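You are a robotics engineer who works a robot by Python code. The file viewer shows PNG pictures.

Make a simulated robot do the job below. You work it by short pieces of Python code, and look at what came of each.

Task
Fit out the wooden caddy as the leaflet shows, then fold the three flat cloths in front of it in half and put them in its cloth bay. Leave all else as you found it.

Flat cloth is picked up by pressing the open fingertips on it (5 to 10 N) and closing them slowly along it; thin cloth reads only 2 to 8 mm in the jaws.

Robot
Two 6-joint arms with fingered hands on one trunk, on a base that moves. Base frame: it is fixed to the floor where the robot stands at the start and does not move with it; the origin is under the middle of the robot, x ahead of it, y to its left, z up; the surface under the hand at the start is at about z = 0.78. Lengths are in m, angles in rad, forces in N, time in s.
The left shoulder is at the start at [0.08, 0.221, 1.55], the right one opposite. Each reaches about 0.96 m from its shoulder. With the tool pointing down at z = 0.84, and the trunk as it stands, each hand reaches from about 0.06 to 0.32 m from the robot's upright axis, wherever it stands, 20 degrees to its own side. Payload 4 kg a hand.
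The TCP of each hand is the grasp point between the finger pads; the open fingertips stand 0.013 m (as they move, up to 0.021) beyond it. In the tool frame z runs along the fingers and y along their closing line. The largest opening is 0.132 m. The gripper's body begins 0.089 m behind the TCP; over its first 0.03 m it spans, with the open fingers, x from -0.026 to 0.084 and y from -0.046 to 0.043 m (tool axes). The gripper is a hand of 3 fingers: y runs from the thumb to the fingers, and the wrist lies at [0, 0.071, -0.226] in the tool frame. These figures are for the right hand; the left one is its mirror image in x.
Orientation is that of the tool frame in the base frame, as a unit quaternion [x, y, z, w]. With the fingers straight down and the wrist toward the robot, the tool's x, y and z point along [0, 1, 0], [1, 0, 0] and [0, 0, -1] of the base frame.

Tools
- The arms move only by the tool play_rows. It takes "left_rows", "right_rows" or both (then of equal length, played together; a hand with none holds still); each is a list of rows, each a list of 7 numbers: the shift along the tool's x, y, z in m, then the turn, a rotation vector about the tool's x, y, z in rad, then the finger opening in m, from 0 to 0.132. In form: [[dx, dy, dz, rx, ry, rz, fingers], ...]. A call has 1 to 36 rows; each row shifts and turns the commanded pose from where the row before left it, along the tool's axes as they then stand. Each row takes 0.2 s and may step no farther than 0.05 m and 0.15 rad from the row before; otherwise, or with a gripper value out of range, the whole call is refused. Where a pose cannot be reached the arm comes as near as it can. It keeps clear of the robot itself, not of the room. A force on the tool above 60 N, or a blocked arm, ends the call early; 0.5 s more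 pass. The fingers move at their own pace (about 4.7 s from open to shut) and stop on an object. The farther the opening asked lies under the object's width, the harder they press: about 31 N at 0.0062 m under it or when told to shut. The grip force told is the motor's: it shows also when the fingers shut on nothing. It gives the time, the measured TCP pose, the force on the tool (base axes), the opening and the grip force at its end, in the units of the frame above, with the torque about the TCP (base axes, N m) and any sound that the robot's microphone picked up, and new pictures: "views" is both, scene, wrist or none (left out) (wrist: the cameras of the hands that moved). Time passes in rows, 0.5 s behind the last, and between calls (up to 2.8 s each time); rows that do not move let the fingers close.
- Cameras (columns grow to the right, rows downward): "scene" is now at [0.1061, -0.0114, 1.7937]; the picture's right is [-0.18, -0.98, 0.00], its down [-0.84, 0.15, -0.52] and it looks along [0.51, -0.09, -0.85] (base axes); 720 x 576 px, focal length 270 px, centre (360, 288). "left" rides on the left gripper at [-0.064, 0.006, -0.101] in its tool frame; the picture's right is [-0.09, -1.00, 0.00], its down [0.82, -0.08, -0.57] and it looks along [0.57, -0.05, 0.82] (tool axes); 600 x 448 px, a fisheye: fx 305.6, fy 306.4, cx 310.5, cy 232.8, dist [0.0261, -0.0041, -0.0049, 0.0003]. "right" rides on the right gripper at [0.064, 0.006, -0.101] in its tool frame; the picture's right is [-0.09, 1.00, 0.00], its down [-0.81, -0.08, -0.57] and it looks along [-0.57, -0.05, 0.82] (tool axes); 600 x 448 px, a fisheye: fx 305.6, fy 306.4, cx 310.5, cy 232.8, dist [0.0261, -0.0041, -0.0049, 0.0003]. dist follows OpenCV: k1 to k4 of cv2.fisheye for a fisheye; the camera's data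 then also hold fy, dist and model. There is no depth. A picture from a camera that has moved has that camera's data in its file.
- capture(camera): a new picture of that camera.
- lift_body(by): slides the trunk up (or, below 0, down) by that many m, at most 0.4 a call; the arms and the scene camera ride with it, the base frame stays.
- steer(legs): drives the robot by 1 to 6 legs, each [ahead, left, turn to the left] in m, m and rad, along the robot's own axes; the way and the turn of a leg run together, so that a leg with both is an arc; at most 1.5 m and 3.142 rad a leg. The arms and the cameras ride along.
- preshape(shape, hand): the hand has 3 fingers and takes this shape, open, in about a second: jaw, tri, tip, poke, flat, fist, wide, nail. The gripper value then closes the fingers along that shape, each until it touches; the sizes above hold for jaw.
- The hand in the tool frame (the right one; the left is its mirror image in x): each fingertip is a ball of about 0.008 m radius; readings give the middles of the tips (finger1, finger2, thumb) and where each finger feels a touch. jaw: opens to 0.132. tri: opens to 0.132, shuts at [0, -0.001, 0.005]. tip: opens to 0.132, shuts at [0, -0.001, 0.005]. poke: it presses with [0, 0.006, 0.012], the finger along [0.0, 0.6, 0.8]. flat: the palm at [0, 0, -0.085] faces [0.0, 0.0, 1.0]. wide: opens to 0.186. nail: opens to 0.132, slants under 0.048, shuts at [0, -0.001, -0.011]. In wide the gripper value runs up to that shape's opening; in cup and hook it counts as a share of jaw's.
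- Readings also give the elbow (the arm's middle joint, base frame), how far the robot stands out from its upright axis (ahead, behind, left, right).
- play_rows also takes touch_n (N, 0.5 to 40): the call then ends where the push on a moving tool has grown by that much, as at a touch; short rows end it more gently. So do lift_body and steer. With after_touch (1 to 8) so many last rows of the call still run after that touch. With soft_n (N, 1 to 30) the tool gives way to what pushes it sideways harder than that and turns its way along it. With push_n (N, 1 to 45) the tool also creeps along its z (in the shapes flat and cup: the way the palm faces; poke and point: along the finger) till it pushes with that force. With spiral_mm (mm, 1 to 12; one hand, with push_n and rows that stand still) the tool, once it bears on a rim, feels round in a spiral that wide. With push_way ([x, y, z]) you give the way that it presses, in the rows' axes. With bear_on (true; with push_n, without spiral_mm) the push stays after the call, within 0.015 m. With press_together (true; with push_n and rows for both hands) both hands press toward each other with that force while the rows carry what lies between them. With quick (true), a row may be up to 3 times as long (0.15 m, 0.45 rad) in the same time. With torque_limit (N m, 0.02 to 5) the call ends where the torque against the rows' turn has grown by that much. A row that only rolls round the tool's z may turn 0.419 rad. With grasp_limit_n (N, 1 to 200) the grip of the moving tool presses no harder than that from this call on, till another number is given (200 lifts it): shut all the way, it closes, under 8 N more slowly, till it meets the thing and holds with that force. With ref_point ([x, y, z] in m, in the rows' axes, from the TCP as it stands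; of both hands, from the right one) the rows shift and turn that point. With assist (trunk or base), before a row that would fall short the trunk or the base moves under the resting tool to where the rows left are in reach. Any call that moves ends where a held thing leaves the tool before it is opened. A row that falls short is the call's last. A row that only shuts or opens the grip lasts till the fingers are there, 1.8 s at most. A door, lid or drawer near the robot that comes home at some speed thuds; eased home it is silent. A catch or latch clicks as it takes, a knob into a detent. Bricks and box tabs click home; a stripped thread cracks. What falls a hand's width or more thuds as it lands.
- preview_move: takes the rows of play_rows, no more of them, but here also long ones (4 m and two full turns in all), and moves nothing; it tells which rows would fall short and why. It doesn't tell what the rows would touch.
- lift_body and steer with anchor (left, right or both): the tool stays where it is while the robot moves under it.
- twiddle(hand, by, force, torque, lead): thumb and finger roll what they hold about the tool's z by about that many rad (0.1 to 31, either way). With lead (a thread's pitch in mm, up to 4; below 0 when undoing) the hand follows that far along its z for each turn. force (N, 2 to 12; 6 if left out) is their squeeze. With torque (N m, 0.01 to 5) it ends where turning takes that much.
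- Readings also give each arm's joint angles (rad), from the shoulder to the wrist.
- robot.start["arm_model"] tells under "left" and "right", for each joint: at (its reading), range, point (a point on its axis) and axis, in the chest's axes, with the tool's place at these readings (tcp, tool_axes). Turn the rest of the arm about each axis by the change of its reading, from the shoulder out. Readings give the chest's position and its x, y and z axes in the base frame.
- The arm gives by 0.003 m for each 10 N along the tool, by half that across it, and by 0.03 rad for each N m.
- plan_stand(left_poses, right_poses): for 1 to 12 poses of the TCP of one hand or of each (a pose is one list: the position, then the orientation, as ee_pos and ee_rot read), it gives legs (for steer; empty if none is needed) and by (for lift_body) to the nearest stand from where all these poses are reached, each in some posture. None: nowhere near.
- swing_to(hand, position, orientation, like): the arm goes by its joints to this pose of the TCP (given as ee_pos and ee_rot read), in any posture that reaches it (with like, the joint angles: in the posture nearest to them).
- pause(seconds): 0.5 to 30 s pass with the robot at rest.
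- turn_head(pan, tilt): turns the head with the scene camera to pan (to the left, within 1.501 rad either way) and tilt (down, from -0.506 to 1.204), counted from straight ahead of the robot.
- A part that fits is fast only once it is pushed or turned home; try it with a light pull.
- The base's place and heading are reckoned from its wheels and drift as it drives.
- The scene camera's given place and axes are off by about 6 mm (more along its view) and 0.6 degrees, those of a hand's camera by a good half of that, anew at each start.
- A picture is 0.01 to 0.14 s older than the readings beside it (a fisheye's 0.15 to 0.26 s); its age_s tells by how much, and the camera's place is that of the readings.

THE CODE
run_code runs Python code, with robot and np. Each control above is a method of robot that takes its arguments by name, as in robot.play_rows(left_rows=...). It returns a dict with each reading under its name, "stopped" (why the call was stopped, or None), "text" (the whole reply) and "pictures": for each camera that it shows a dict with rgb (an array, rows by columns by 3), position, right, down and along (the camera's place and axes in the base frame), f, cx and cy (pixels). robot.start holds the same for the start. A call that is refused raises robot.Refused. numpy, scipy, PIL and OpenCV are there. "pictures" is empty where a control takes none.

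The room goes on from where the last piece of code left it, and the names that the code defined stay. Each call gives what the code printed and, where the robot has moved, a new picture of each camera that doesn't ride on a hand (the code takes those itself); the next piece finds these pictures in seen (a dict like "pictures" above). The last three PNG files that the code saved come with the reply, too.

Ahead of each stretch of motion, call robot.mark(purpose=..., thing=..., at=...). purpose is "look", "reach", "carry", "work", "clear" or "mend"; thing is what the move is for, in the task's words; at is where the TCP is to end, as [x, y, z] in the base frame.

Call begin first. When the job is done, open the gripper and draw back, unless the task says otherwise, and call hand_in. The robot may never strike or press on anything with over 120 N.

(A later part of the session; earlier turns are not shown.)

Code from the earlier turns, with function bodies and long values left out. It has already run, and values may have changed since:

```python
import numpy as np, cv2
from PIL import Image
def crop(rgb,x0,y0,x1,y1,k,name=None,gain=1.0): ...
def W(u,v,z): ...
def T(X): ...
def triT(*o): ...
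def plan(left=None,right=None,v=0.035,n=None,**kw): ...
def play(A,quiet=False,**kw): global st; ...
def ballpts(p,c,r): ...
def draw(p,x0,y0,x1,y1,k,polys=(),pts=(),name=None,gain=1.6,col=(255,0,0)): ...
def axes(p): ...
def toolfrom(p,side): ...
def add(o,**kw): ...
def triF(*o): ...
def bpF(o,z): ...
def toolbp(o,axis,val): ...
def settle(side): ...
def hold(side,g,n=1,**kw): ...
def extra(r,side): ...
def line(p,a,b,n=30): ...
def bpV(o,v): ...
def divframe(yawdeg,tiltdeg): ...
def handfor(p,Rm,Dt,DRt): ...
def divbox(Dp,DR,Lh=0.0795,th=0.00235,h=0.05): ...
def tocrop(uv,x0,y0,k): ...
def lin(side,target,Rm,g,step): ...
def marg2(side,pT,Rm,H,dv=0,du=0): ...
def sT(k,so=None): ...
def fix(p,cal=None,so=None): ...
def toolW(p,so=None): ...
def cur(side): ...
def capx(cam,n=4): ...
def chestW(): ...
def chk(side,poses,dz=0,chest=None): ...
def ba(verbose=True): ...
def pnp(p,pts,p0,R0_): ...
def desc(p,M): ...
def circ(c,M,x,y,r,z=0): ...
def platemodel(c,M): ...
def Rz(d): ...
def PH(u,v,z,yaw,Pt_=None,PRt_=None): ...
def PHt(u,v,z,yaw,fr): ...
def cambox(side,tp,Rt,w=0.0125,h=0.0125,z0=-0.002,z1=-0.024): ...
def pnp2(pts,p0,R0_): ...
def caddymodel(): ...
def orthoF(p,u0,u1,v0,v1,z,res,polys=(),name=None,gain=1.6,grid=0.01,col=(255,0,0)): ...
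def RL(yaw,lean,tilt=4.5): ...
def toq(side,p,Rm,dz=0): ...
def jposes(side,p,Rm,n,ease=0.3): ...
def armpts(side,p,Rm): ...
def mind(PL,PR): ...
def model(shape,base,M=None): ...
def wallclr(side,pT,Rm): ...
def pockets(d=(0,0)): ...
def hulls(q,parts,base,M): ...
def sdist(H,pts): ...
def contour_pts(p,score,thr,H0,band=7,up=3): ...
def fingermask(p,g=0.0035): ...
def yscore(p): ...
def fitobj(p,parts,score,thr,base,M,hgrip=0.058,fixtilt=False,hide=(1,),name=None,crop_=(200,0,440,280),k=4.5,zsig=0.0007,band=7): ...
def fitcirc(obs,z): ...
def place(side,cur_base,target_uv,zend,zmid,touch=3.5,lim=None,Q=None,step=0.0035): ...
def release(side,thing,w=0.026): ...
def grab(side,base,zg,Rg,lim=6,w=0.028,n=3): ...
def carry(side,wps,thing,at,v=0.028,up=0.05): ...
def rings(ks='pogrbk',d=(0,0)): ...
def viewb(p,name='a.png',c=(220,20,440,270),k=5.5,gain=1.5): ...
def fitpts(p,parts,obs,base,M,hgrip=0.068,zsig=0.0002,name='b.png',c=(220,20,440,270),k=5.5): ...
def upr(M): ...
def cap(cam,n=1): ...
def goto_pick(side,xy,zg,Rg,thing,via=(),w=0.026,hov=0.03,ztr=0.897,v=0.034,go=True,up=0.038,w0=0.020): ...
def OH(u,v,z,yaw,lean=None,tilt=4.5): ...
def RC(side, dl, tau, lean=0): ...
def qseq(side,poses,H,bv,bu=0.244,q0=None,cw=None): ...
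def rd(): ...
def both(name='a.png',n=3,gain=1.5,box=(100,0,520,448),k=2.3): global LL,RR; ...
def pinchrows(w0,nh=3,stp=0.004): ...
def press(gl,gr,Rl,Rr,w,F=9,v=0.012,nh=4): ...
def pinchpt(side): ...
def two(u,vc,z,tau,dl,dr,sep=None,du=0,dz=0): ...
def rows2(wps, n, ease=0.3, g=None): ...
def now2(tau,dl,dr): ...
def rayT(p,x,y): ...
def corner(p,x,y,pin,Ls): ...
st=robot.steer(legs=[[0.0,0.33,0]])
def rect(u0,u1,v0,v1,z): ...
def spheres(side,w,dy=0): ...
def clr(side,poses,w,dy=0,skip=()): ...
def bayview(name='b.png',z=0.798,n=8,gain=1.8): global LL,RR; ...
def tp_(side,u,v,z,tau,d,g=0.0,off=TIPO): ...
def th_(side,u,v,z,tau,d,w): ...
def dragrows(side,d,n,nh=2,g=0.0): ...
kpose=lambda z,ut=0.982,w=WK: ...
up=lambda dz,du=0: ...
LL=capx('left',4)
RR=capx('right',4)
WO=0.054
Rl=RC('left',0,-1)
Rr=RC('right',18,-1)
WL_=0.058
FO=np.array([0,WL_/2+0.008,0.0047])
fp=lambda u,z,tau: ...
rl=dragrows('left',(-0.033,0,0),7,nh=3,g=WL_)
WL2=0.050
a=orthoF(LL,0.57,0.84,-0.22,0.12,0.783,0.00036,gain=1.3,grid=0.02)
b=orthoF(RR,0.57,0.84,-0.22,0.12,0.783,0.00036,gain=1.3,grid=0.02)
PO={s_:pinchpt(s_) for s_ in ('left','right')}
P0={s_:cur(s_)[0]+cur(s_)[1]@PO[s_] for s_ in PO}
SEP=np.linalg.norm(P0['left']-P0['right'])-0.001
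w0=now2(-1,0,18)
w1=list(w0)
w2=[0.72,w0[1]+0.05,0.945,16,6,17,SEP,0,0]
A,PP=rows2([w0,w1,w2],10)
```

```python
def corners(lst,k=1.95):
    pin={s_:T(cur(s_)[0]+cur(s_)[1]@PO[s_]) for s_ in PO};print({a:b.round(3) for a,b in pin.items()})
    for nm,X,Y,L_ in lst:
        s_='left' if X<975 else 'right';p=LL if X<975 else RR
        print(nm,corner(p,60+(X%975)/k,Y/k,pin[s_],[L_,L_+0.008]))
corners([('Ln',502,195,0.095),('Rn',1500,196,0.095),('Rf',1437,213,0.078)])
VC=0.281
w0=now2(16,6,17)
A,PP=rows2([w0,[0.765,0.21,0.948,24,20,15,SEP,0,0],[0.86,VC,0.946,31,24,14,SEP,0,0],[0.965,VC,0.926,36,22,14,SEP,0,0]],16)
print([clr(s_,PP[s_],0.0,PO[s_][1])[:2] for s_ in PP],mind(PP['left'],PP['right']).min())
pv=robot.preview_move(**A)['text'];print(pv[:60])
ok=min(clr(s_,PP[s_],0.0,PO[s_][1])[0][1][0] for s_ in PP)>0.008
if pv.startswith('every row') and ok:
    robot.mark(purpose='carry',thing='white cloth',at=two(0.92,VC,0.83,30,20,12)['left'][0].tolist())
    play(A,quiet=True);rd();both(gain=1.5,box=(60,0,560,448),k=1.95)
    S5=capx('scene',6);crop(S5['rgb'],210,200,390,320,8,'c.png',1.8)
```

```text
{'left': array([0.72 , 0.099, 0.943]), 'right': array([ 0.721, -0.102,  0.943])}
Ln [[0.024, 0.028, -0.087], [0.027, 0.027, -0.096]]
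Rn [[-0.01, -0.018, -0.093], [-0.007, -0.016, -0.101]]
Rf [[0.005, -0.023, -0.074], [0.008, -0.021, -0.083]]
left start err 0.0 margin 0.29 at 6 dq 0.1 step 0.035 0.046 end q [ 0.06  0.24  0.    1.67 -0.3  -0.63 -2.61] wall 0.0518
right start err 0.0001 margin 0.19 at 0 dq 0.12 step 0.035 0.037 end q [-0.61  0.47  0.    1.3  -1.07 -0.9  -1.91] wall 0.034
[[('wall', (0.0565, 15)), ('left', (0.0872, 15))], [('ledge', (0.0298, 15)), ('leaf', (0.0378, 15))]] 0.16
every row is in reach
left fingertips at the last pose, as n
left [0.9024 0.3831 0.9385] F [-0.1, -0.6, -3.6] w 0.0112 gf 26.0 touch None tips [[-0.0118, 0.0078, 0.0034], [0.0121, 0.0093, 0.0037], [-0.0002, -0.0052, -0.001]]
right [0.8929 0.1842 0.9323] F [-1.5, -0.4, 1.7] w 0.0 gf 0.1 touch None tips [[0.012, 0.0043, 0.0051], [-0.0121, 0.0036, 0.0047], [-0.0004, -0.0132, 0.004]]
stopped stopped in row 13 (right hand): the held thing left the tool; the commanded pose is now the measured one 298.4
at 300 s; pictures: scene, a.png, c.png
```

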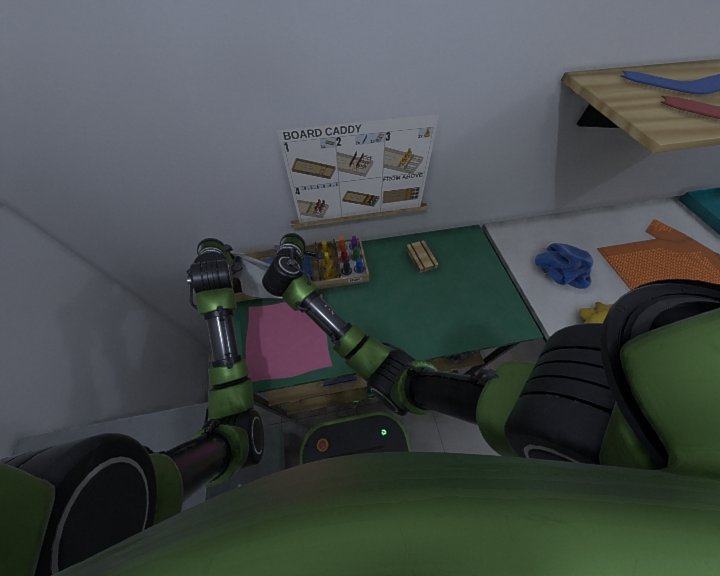

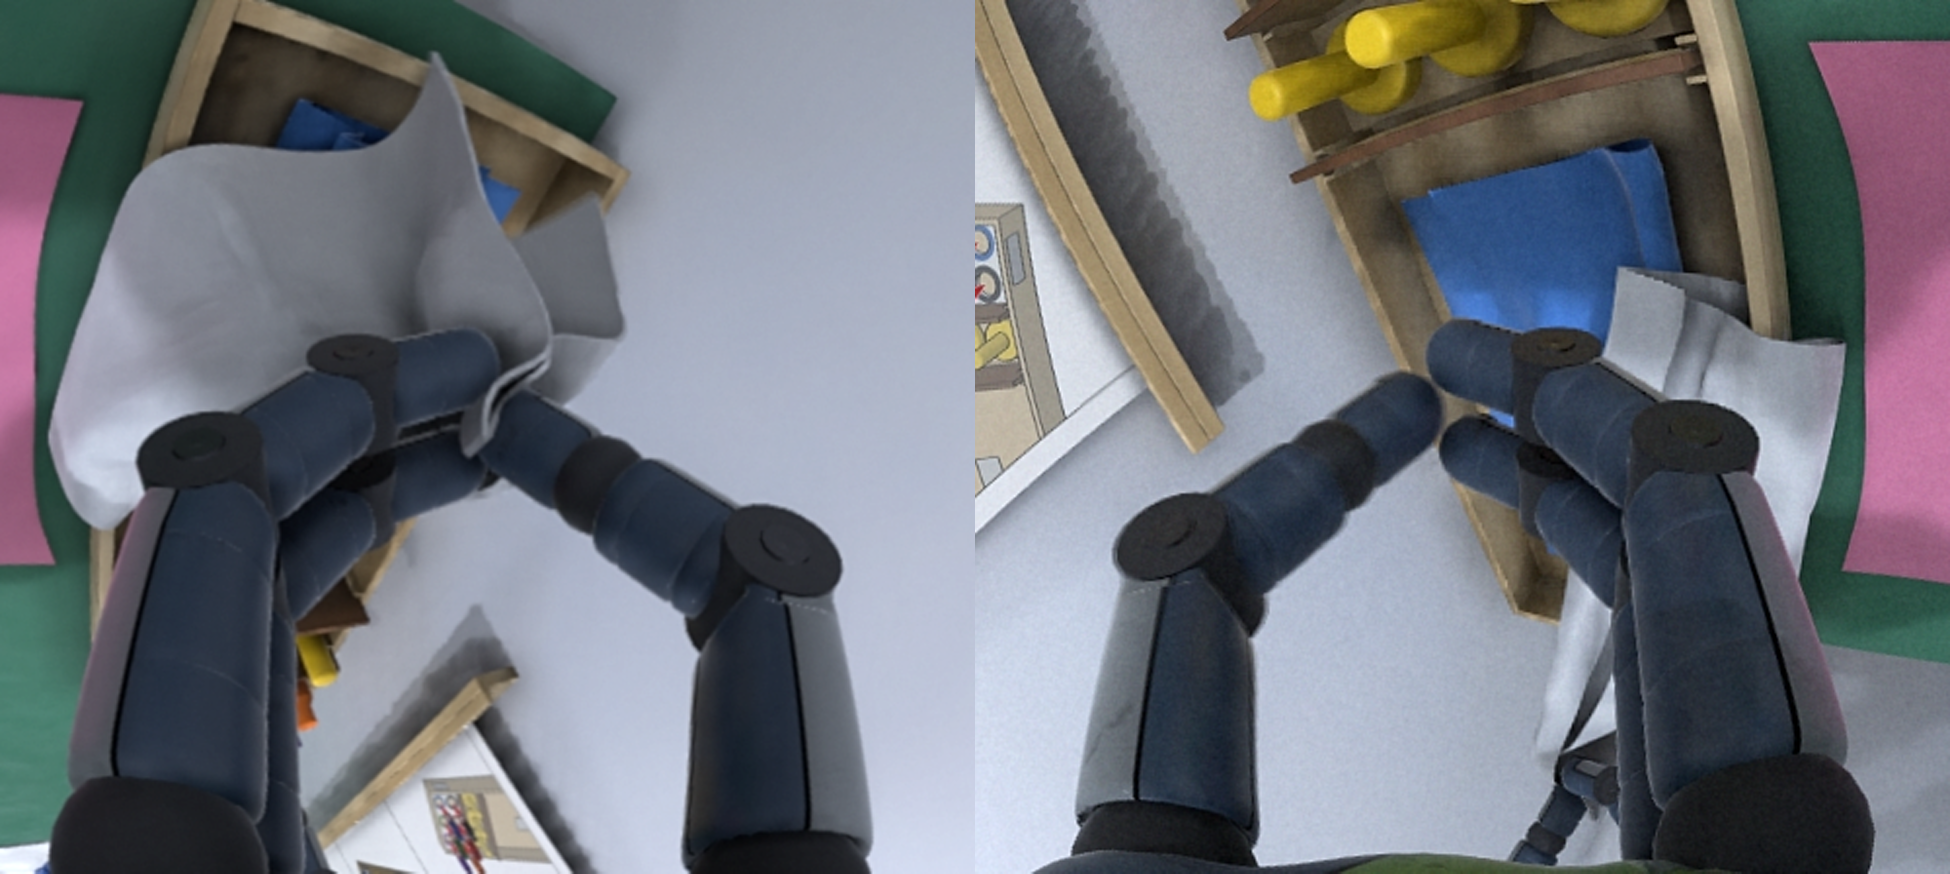

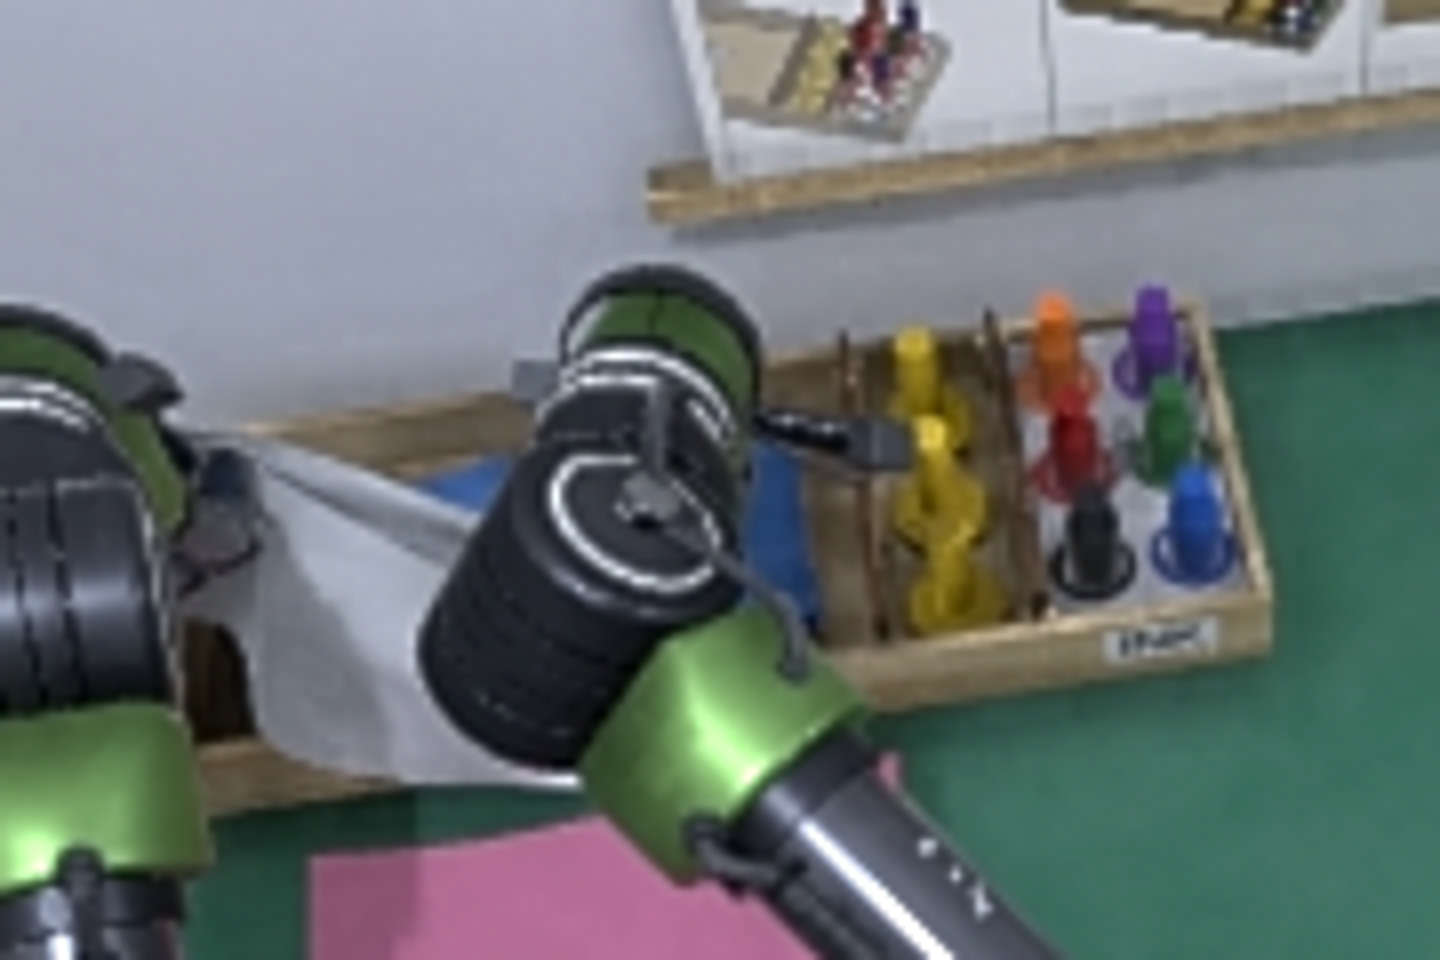

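```python
LL=capx('left',8);RR=capx('right',8)
crop(RR['rgb'],300,60,600,448,4,'a.png',1.7)
a=orthoF(RR,0.78,1.03,0.12,0.45,0.815,0.0003,gain=1.6,grid=0.02);b=orthoF(LL,0.78,1.03,0.12,0.45,0.815,0.0003,gain=1.5,grid=0.02)
Image.fromarray(np.vstack([a,b])).save('b.png')
crop(LL['rgb'],40,0,440,330,4,'c.png',1.6)
```

```text
at 300 s; pictures: a.png, b.png, c.png
```

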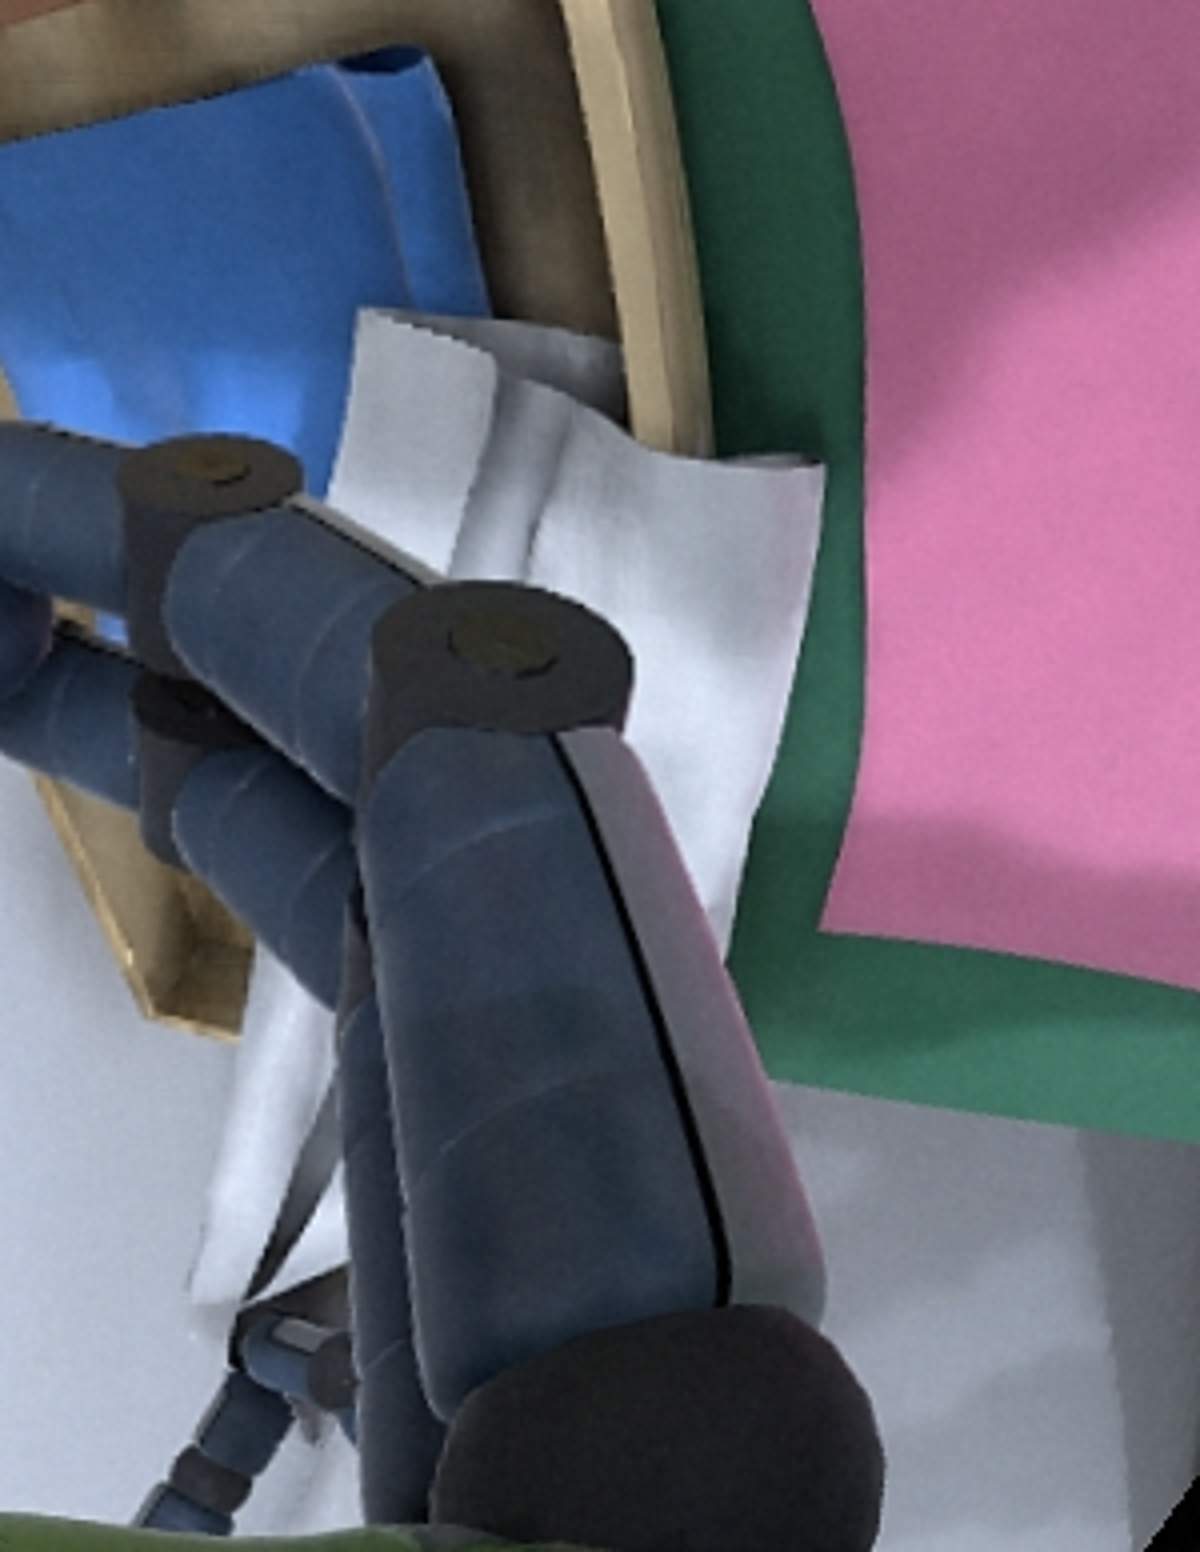

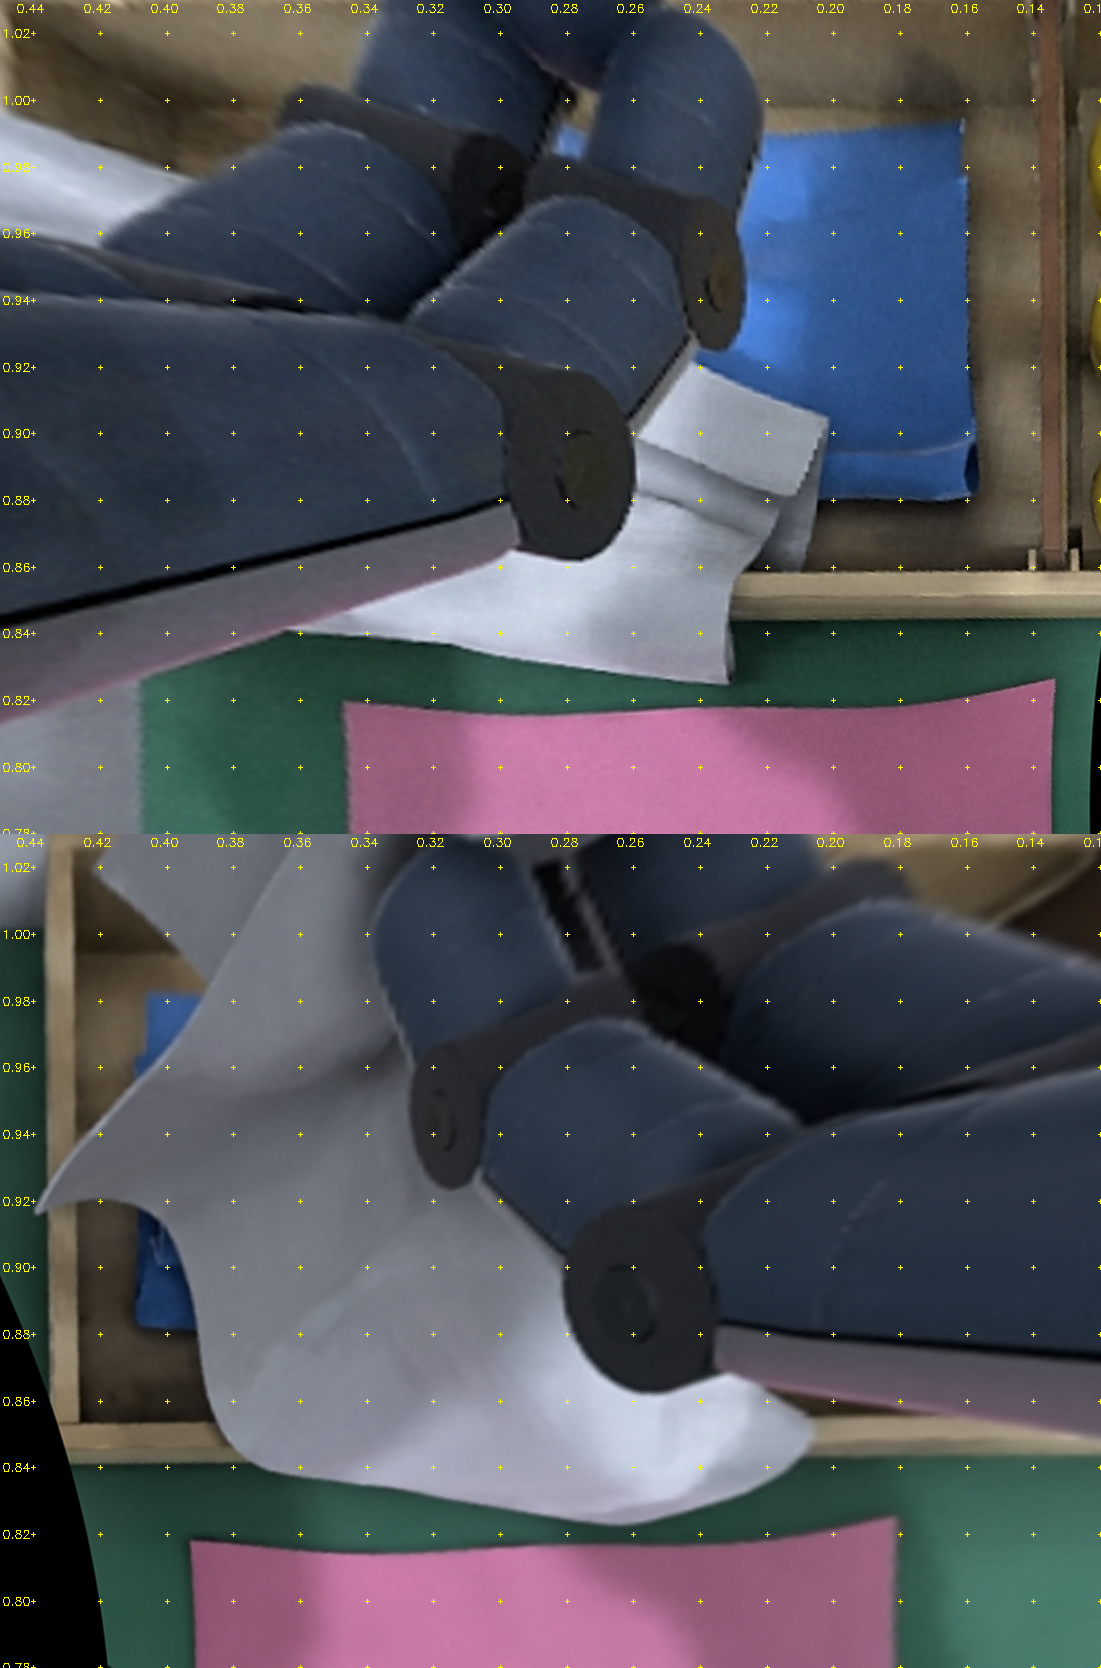

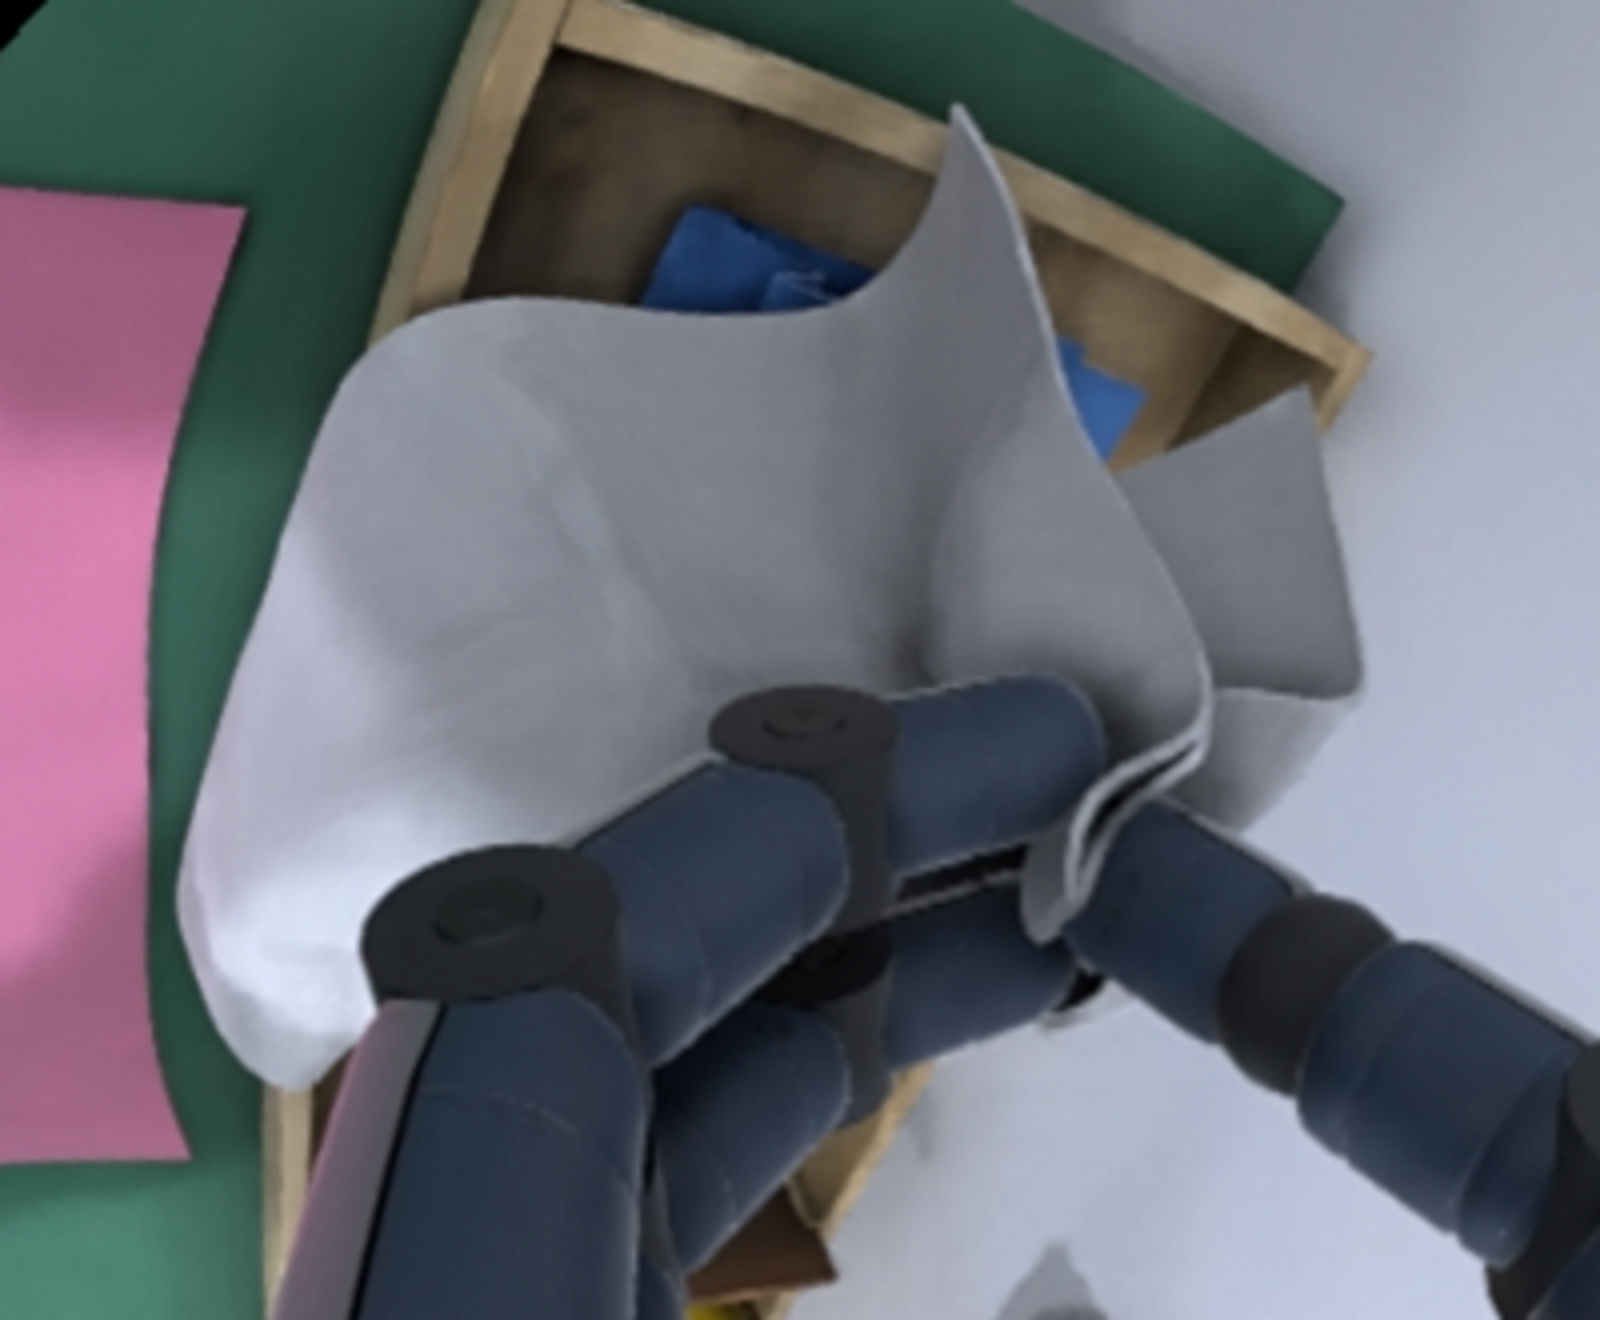

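```python
def lp(u,v,z,tau,d,lean=0):
    M=RC('left',d,tau,lean);return (W(u,v,z)-M@PO['left'],M,0.0)
def check(PP):
    for s_ in PP:
        q,m=qseq(s_,PP[s_],0,0,q0=np.array(st[s_+'_joint angles']),cw=chestW());print(s_,m.round(2),'dq',np.abs(np.diff(q,axis=0)).max().round(2),q[-1].round(2))
    if len(PP)==2: print('arms',mind(PP['left'],PP['right']))
tl,Ml=cur('left');tr,Mr=cur('right');print(T(tl),T(tr),T(Ml[:,2]),T(Ml[:,1]))
WL=[lp(0.87,0.35,1.02,40,22),lp(0.80,0.28,1.085,48,16),lp(0.75,0.10,1.085,48,5),lp(0.73,-0.07,1.075,45,0)]
WR=[(W(0.84,0.10,0.935),RC('right',14,22),0.0),(W(0.76,-0.10,0.91),RC('right',22,8),0.04),(W(0.72,-0.34,0.88),RC('right',48,0),0.07)]
A,PP=plan(left=WL,right=WR,n=20,rnd=0.05,ease=0.25);check(PP)
print([clr(s_,PP[s_],0.04)[:2] for s_ in PP]);print(robot.preview_move(**A)['text'])
```

```text
[0.90300729 0.38320584 0.93818167] [0.89296991 0.1841878  0.93215917] [ 0.54532493  0.00080262 -0.83822436] [-0.77008885 -0.3944435  -0.5013756 ]
left rows 20 min margin 0.13 at 8 end 0.64 [-1.11  0.31  0.    1.93 -1.2  -1.26 -2.32]
right rows 20 min margin 0.2 at 19 end 0.2 [ 0.46  0.08  0.    1.98 -0.25 -1.4  -2.8 ]
left [0.35 0.35 0.36 0.37 0.36 0.27 0.2  0.15 0.13 0.14 0.16 0.19 0.23 0.29 0.36 0.44 0.51 0.57 0.61 0.64] dq 0.12 [-1.11  0.31  0.    1.93 -1.2  -1.26 -2.32]
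right [0.95 0.89 0.82 0.73 0.64 0.6  0.55 0.5  0.44 0.39 0.33 0.31 0.29 0.27 0.25 0.23 0.22 0.21 0.21 0.2 ] dq 0.09 [ 0.46  0.08  0.    1.98 -0.25 -1.4  -2.8 ]
arms [0.16 0.17 0.18 0.19 0.21 0.23 0.24 0.25 0.25 0.25 0.25 0.25 0.24 0.24 0.23 0.22 0.21 0.21 0.2  0.2 ]
[[('front', (0.0913, 0)), ('left', (0.0992, 0))], [('pegs', (0.0566, 2)), ('bott', (0.0589, 6))]]
every row is in reach
left fingertips at the last pose, as now bent (base frame): [[0.73, 0.009, 1.069], [0.731, -0.015, 1.069], [0.737, -0.002, 1.081]]
right fingertips at the last pose, as now bent (base frame): [[0.736, -0.28, 0.877], [0.753, -0.263, 0.876], [0.75, -0.277, 0.877]]
at 300 s; pictures: scene
```

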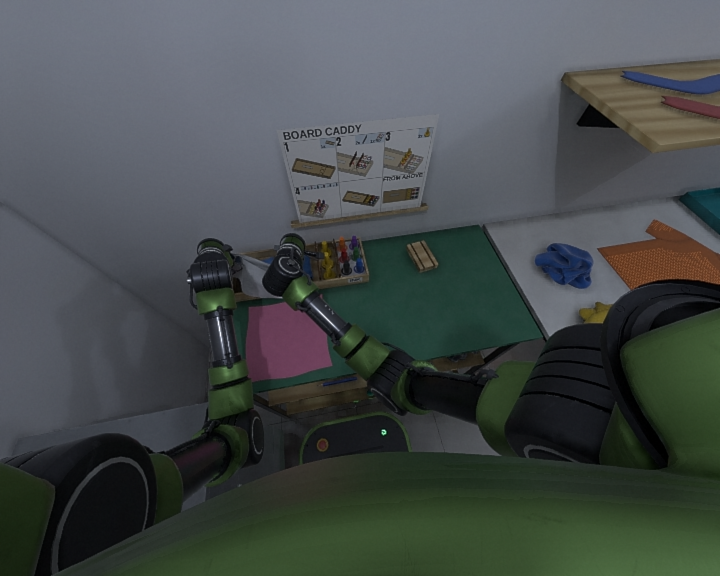

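```python
p=capx('scene',4)
crop(p['rgb'],150,100,500,400,3.4,'s.png',1.3)
both('a.png',3,1.4,(0,0,600,448),1.6)
rd()
print(np.array(A['left_rows']).round(3));print(np.array(A['right_rows']).round(3))
print([T(p_).round(3) for p_,M in PP['left']][::3]);print([T(p_).round(3) for p_,M in PP['right']][::3])
```

```text
left [0.903  0.3832 0.9382] F [-0.1, -0.6, -3.6] w 0.0112 gf 26.0 touch None tips [[-0.0118, 0.0078, 0.0034], [0.0121, 0.0093, 0.0037], [-0.0002, -0.0052, -0.001]]
right [0.893  0.1842 0.9322] F [-1.5, -0.4, 1.7] w 0.0 gf 0.1 touch None tips [[0.012, 0.0043, 0.0051], [-0.0121, 0.0036, 0.0047], [-0.0004, -0.0132, 0.004]]
stopped stopped in row 13 (right hand): the held thing left the tool; the commanded pose is now the measured one 298.4
[[ 0.003 -0.    -0.008  0.01   0.004  0.002  0.   ]
 [ 0.006 -0.001 -0.014  0.018  0.008  0.004  0.   ]
 [ 0.009 -0.002 -0.021  0.027  0.011  0.005  0.   ]
 [ 0.013 -0.001 -0.026  0.035  0.015  0.007  0.   ]
 [ 0.016  0.003 -0.03   0.04   0.015  0.018  0.   ]
 [ 0.018  0.008 -0.028  0.039  0.013  0.031  0.   ]
 [ 0.019  0.009 -0.027  0.039  0.013  0.031  0.   ]
 [ 0.023  0.01  -0.021  0.036  0.012  0.031  0.   ]
 [ 0.027  0.012 -0.013 -0.    -0.     0.036  0.   ]
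 [ 0.031  0.014 -0.007 -0.     0.     0.036  0.   ]
 [ 0.032  0.013 -0.007  0.    -0.     0.036  0.   ]
 [ 0.032  0.012 -0.007  0.    -0.     0.036  0.   ]
 [ 0.033  0.01  -0.006 -0.     0.     0.036  0.   ]
 [ 0.034  0.008 -0.004 -0.008 -0.     0.023  0.   ]
 [ 0.034  0.007 -0.002 -0.011 -0.     0.018  0.   ]
 [ 0.034  0.006 -0.002 -0.011 -0.     0.018  0.   ]
 [ 0.029  0.005 -0.001 -0.009 -0.     0.015  0.   ]
 [ 0.022  0.003 -0.001 -0.007 -0.     0.012  0.   ]
 [ 0.016  0.002 -0.001 -0.005 -0.     0.008  0.   ]
 [ 0.009  0.001 -0.    -0.003 -0.     0.004  0.   ]]
[[ 0.008  0.002 -0.003 -0.017  0.004 -0.     0.   ]
 [ 0.014  0.003 -0.005 -0.03   0.007 -0.     0.   ]
 [ 0.021  0.005 -0.007 -0.043  0.01  -0.     0.   ]
 [ 0.027  0.007 -0.007 -0.057  0.013 -0.     0.   ]
 [ 0.033  0.007 -0.006 -0.058  0.014  0.006  0.002]
 [ 0.033  0.006 -0.002 -0.037  0.012  0.022  0.008]
 [ 0.034  0.004 -0.    -0.037  0.012  0.022  0.014]
 [ 0.034  0.003  0.    -0.037  0.012  0.022  0.021]
 [ 0.034  0.003  0.001 -0.037  0.012  0.022  0.027]
 [ 0.034  0.002  0.001 -0.037  0.012  0.022  0.033]
 [ 0.034 -0.001  0.002 -0.037  0.012  0.022  0.04 ]
 [ 0.034 -0.004  0.003 -0.017  0.011  0.062  0.044]
 [ 0.033 -0.009  0.004 -0.016  0.011  0.063  0.048]
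 [ 0.032 -0.011  0.004 -0.016  0.011  0.063  0.052]
 [ 0.031 -0.013  0.004 -0.016  0.011  0.063  0.057]
 [ 0.03  -0.015  0.004 -0.016  0.011  0.063  0.061]
 [ 0.025 -0.015  0.004 -0.014  0.01   0.054  0.064]
 [ 0.018 -0.012  0.003 -0.01   0.007  0.041  0.067]
 [ 0.012 -0.009  0.002 -0.007  0.005  0.028  0.069]
 [ 0.007 -0.005  0.001 -0.004  0.003  0.016  0.07 ]]
[array([0.9  , 0.38 , 0.946]), array([0.876, 0.356, 1.004]), array([0.82 , 0.299, 1.068]), array([0.781, 0.211, 1.087]), array([0.754, 0.11 , 1.087]), array([0.739, 0.006, 1.082]), array([ 0.732, -0.061,  1.078])]
[array([0.888, 0.177, 0.932]), array([0.853, 0.12 , 0.934]), array([0.811, 0.028, 0.926]), array([ 0.773, -0.067,  0.914]), array([ 0.749, -0.166,  0.902]), array([ 0.732, -0.266,  0.889]), array([ 0.721, -0.332,  0.881])]
at 300 s; pictures: s.png, a.png
```

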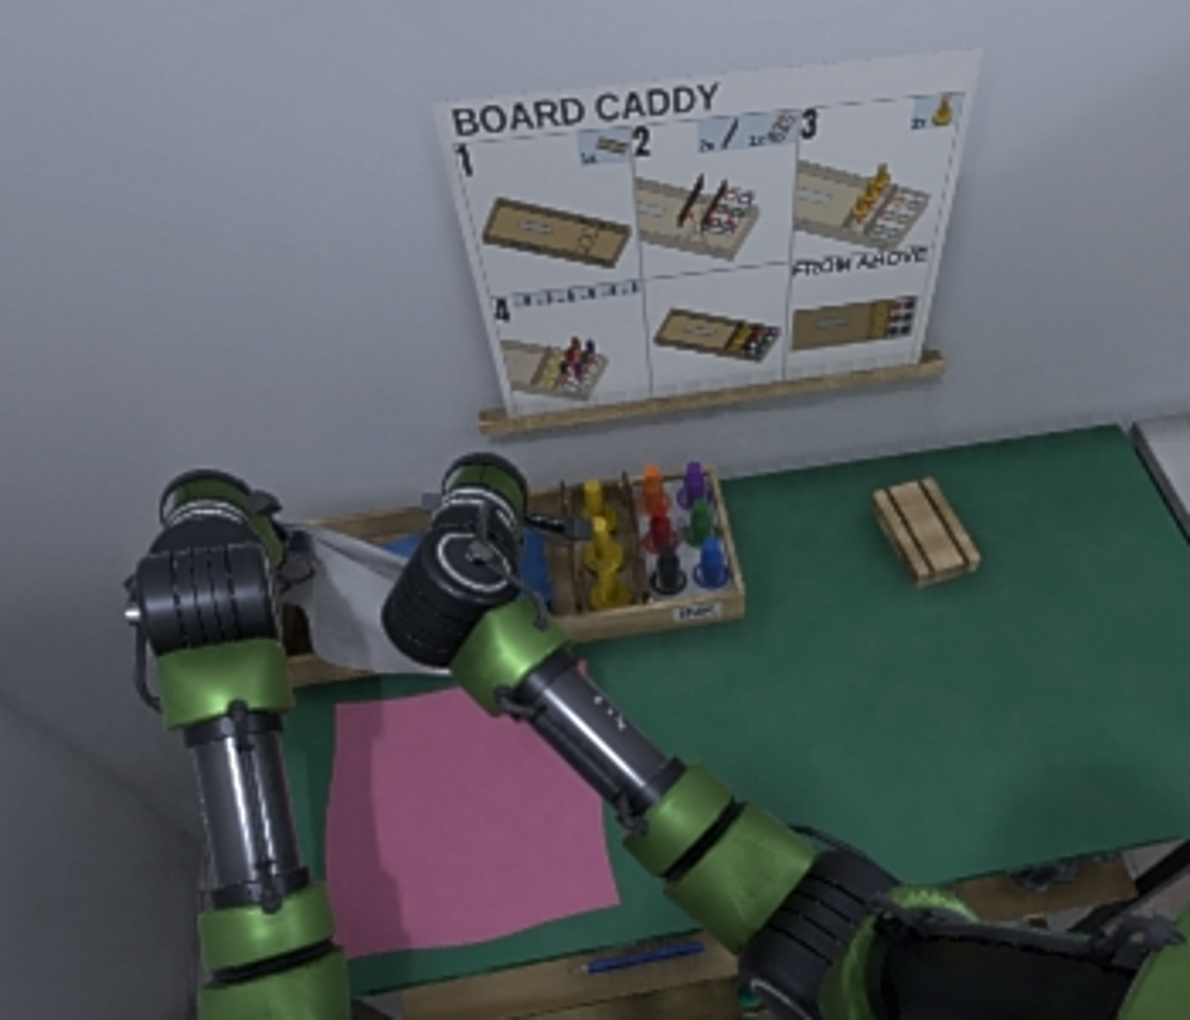

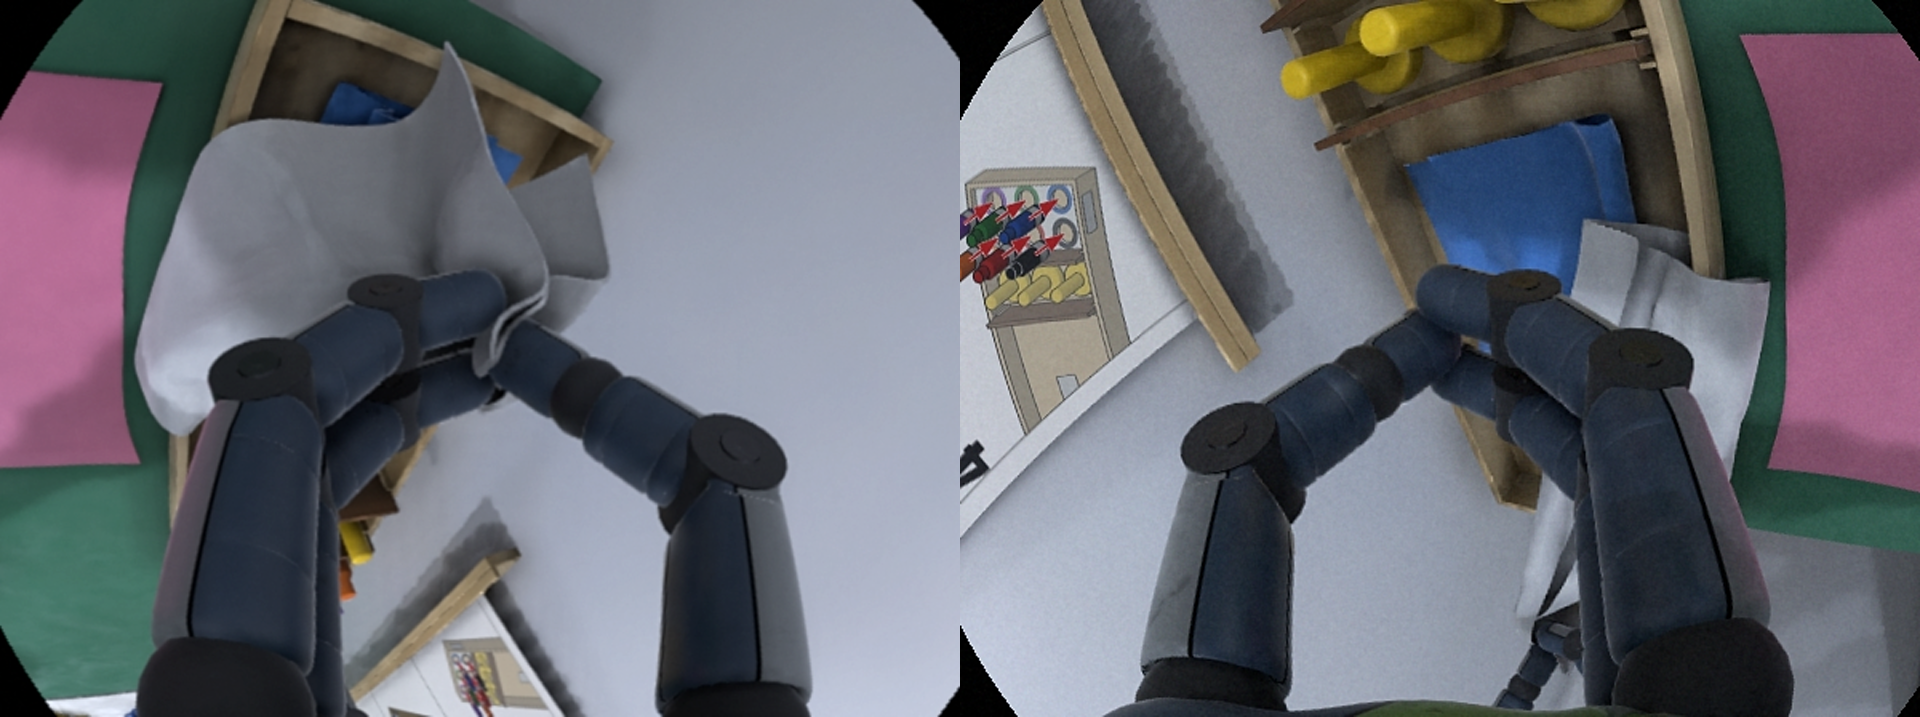

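```python
for r_ in A['right_rows']: r_[6]=0.07
robot.mark(purpose='mend',thing='white cloth',at=[float(x) for x in PP['left'][-1][0]])
play(A,quiet=True);rd()
p=capx('scene',4)
crop(p['rgb'],180,150,520,420,3.4,'s.png',1.3)
both('a.png',3,1.4,(0,0,600,448),1.6)
```

```text
left [ 0.7306 -0.0716  1.0777] F [-0.2, 1.6, -3.4] w 0.0088 gf 26.2 touch None tips [[-0.0118, 0.0078, 0.0034], [0.012, 0.0084, 0.0035], [-0.0002, -0.0052, -0.001]]
right [ 0.7206 -0.3422  0.8799] F [0.4, -0.2, 0.5] w 0.0702 gf 0.1 touch None tips [[0.0121, 0.0427, 0.005], [-0.0126, 0.0419, 0.0061], [-0.0004, -0.0434, 0.0041]]
stopped None 304.3
at 305 s; pictures: scene, s.png, a.png
```

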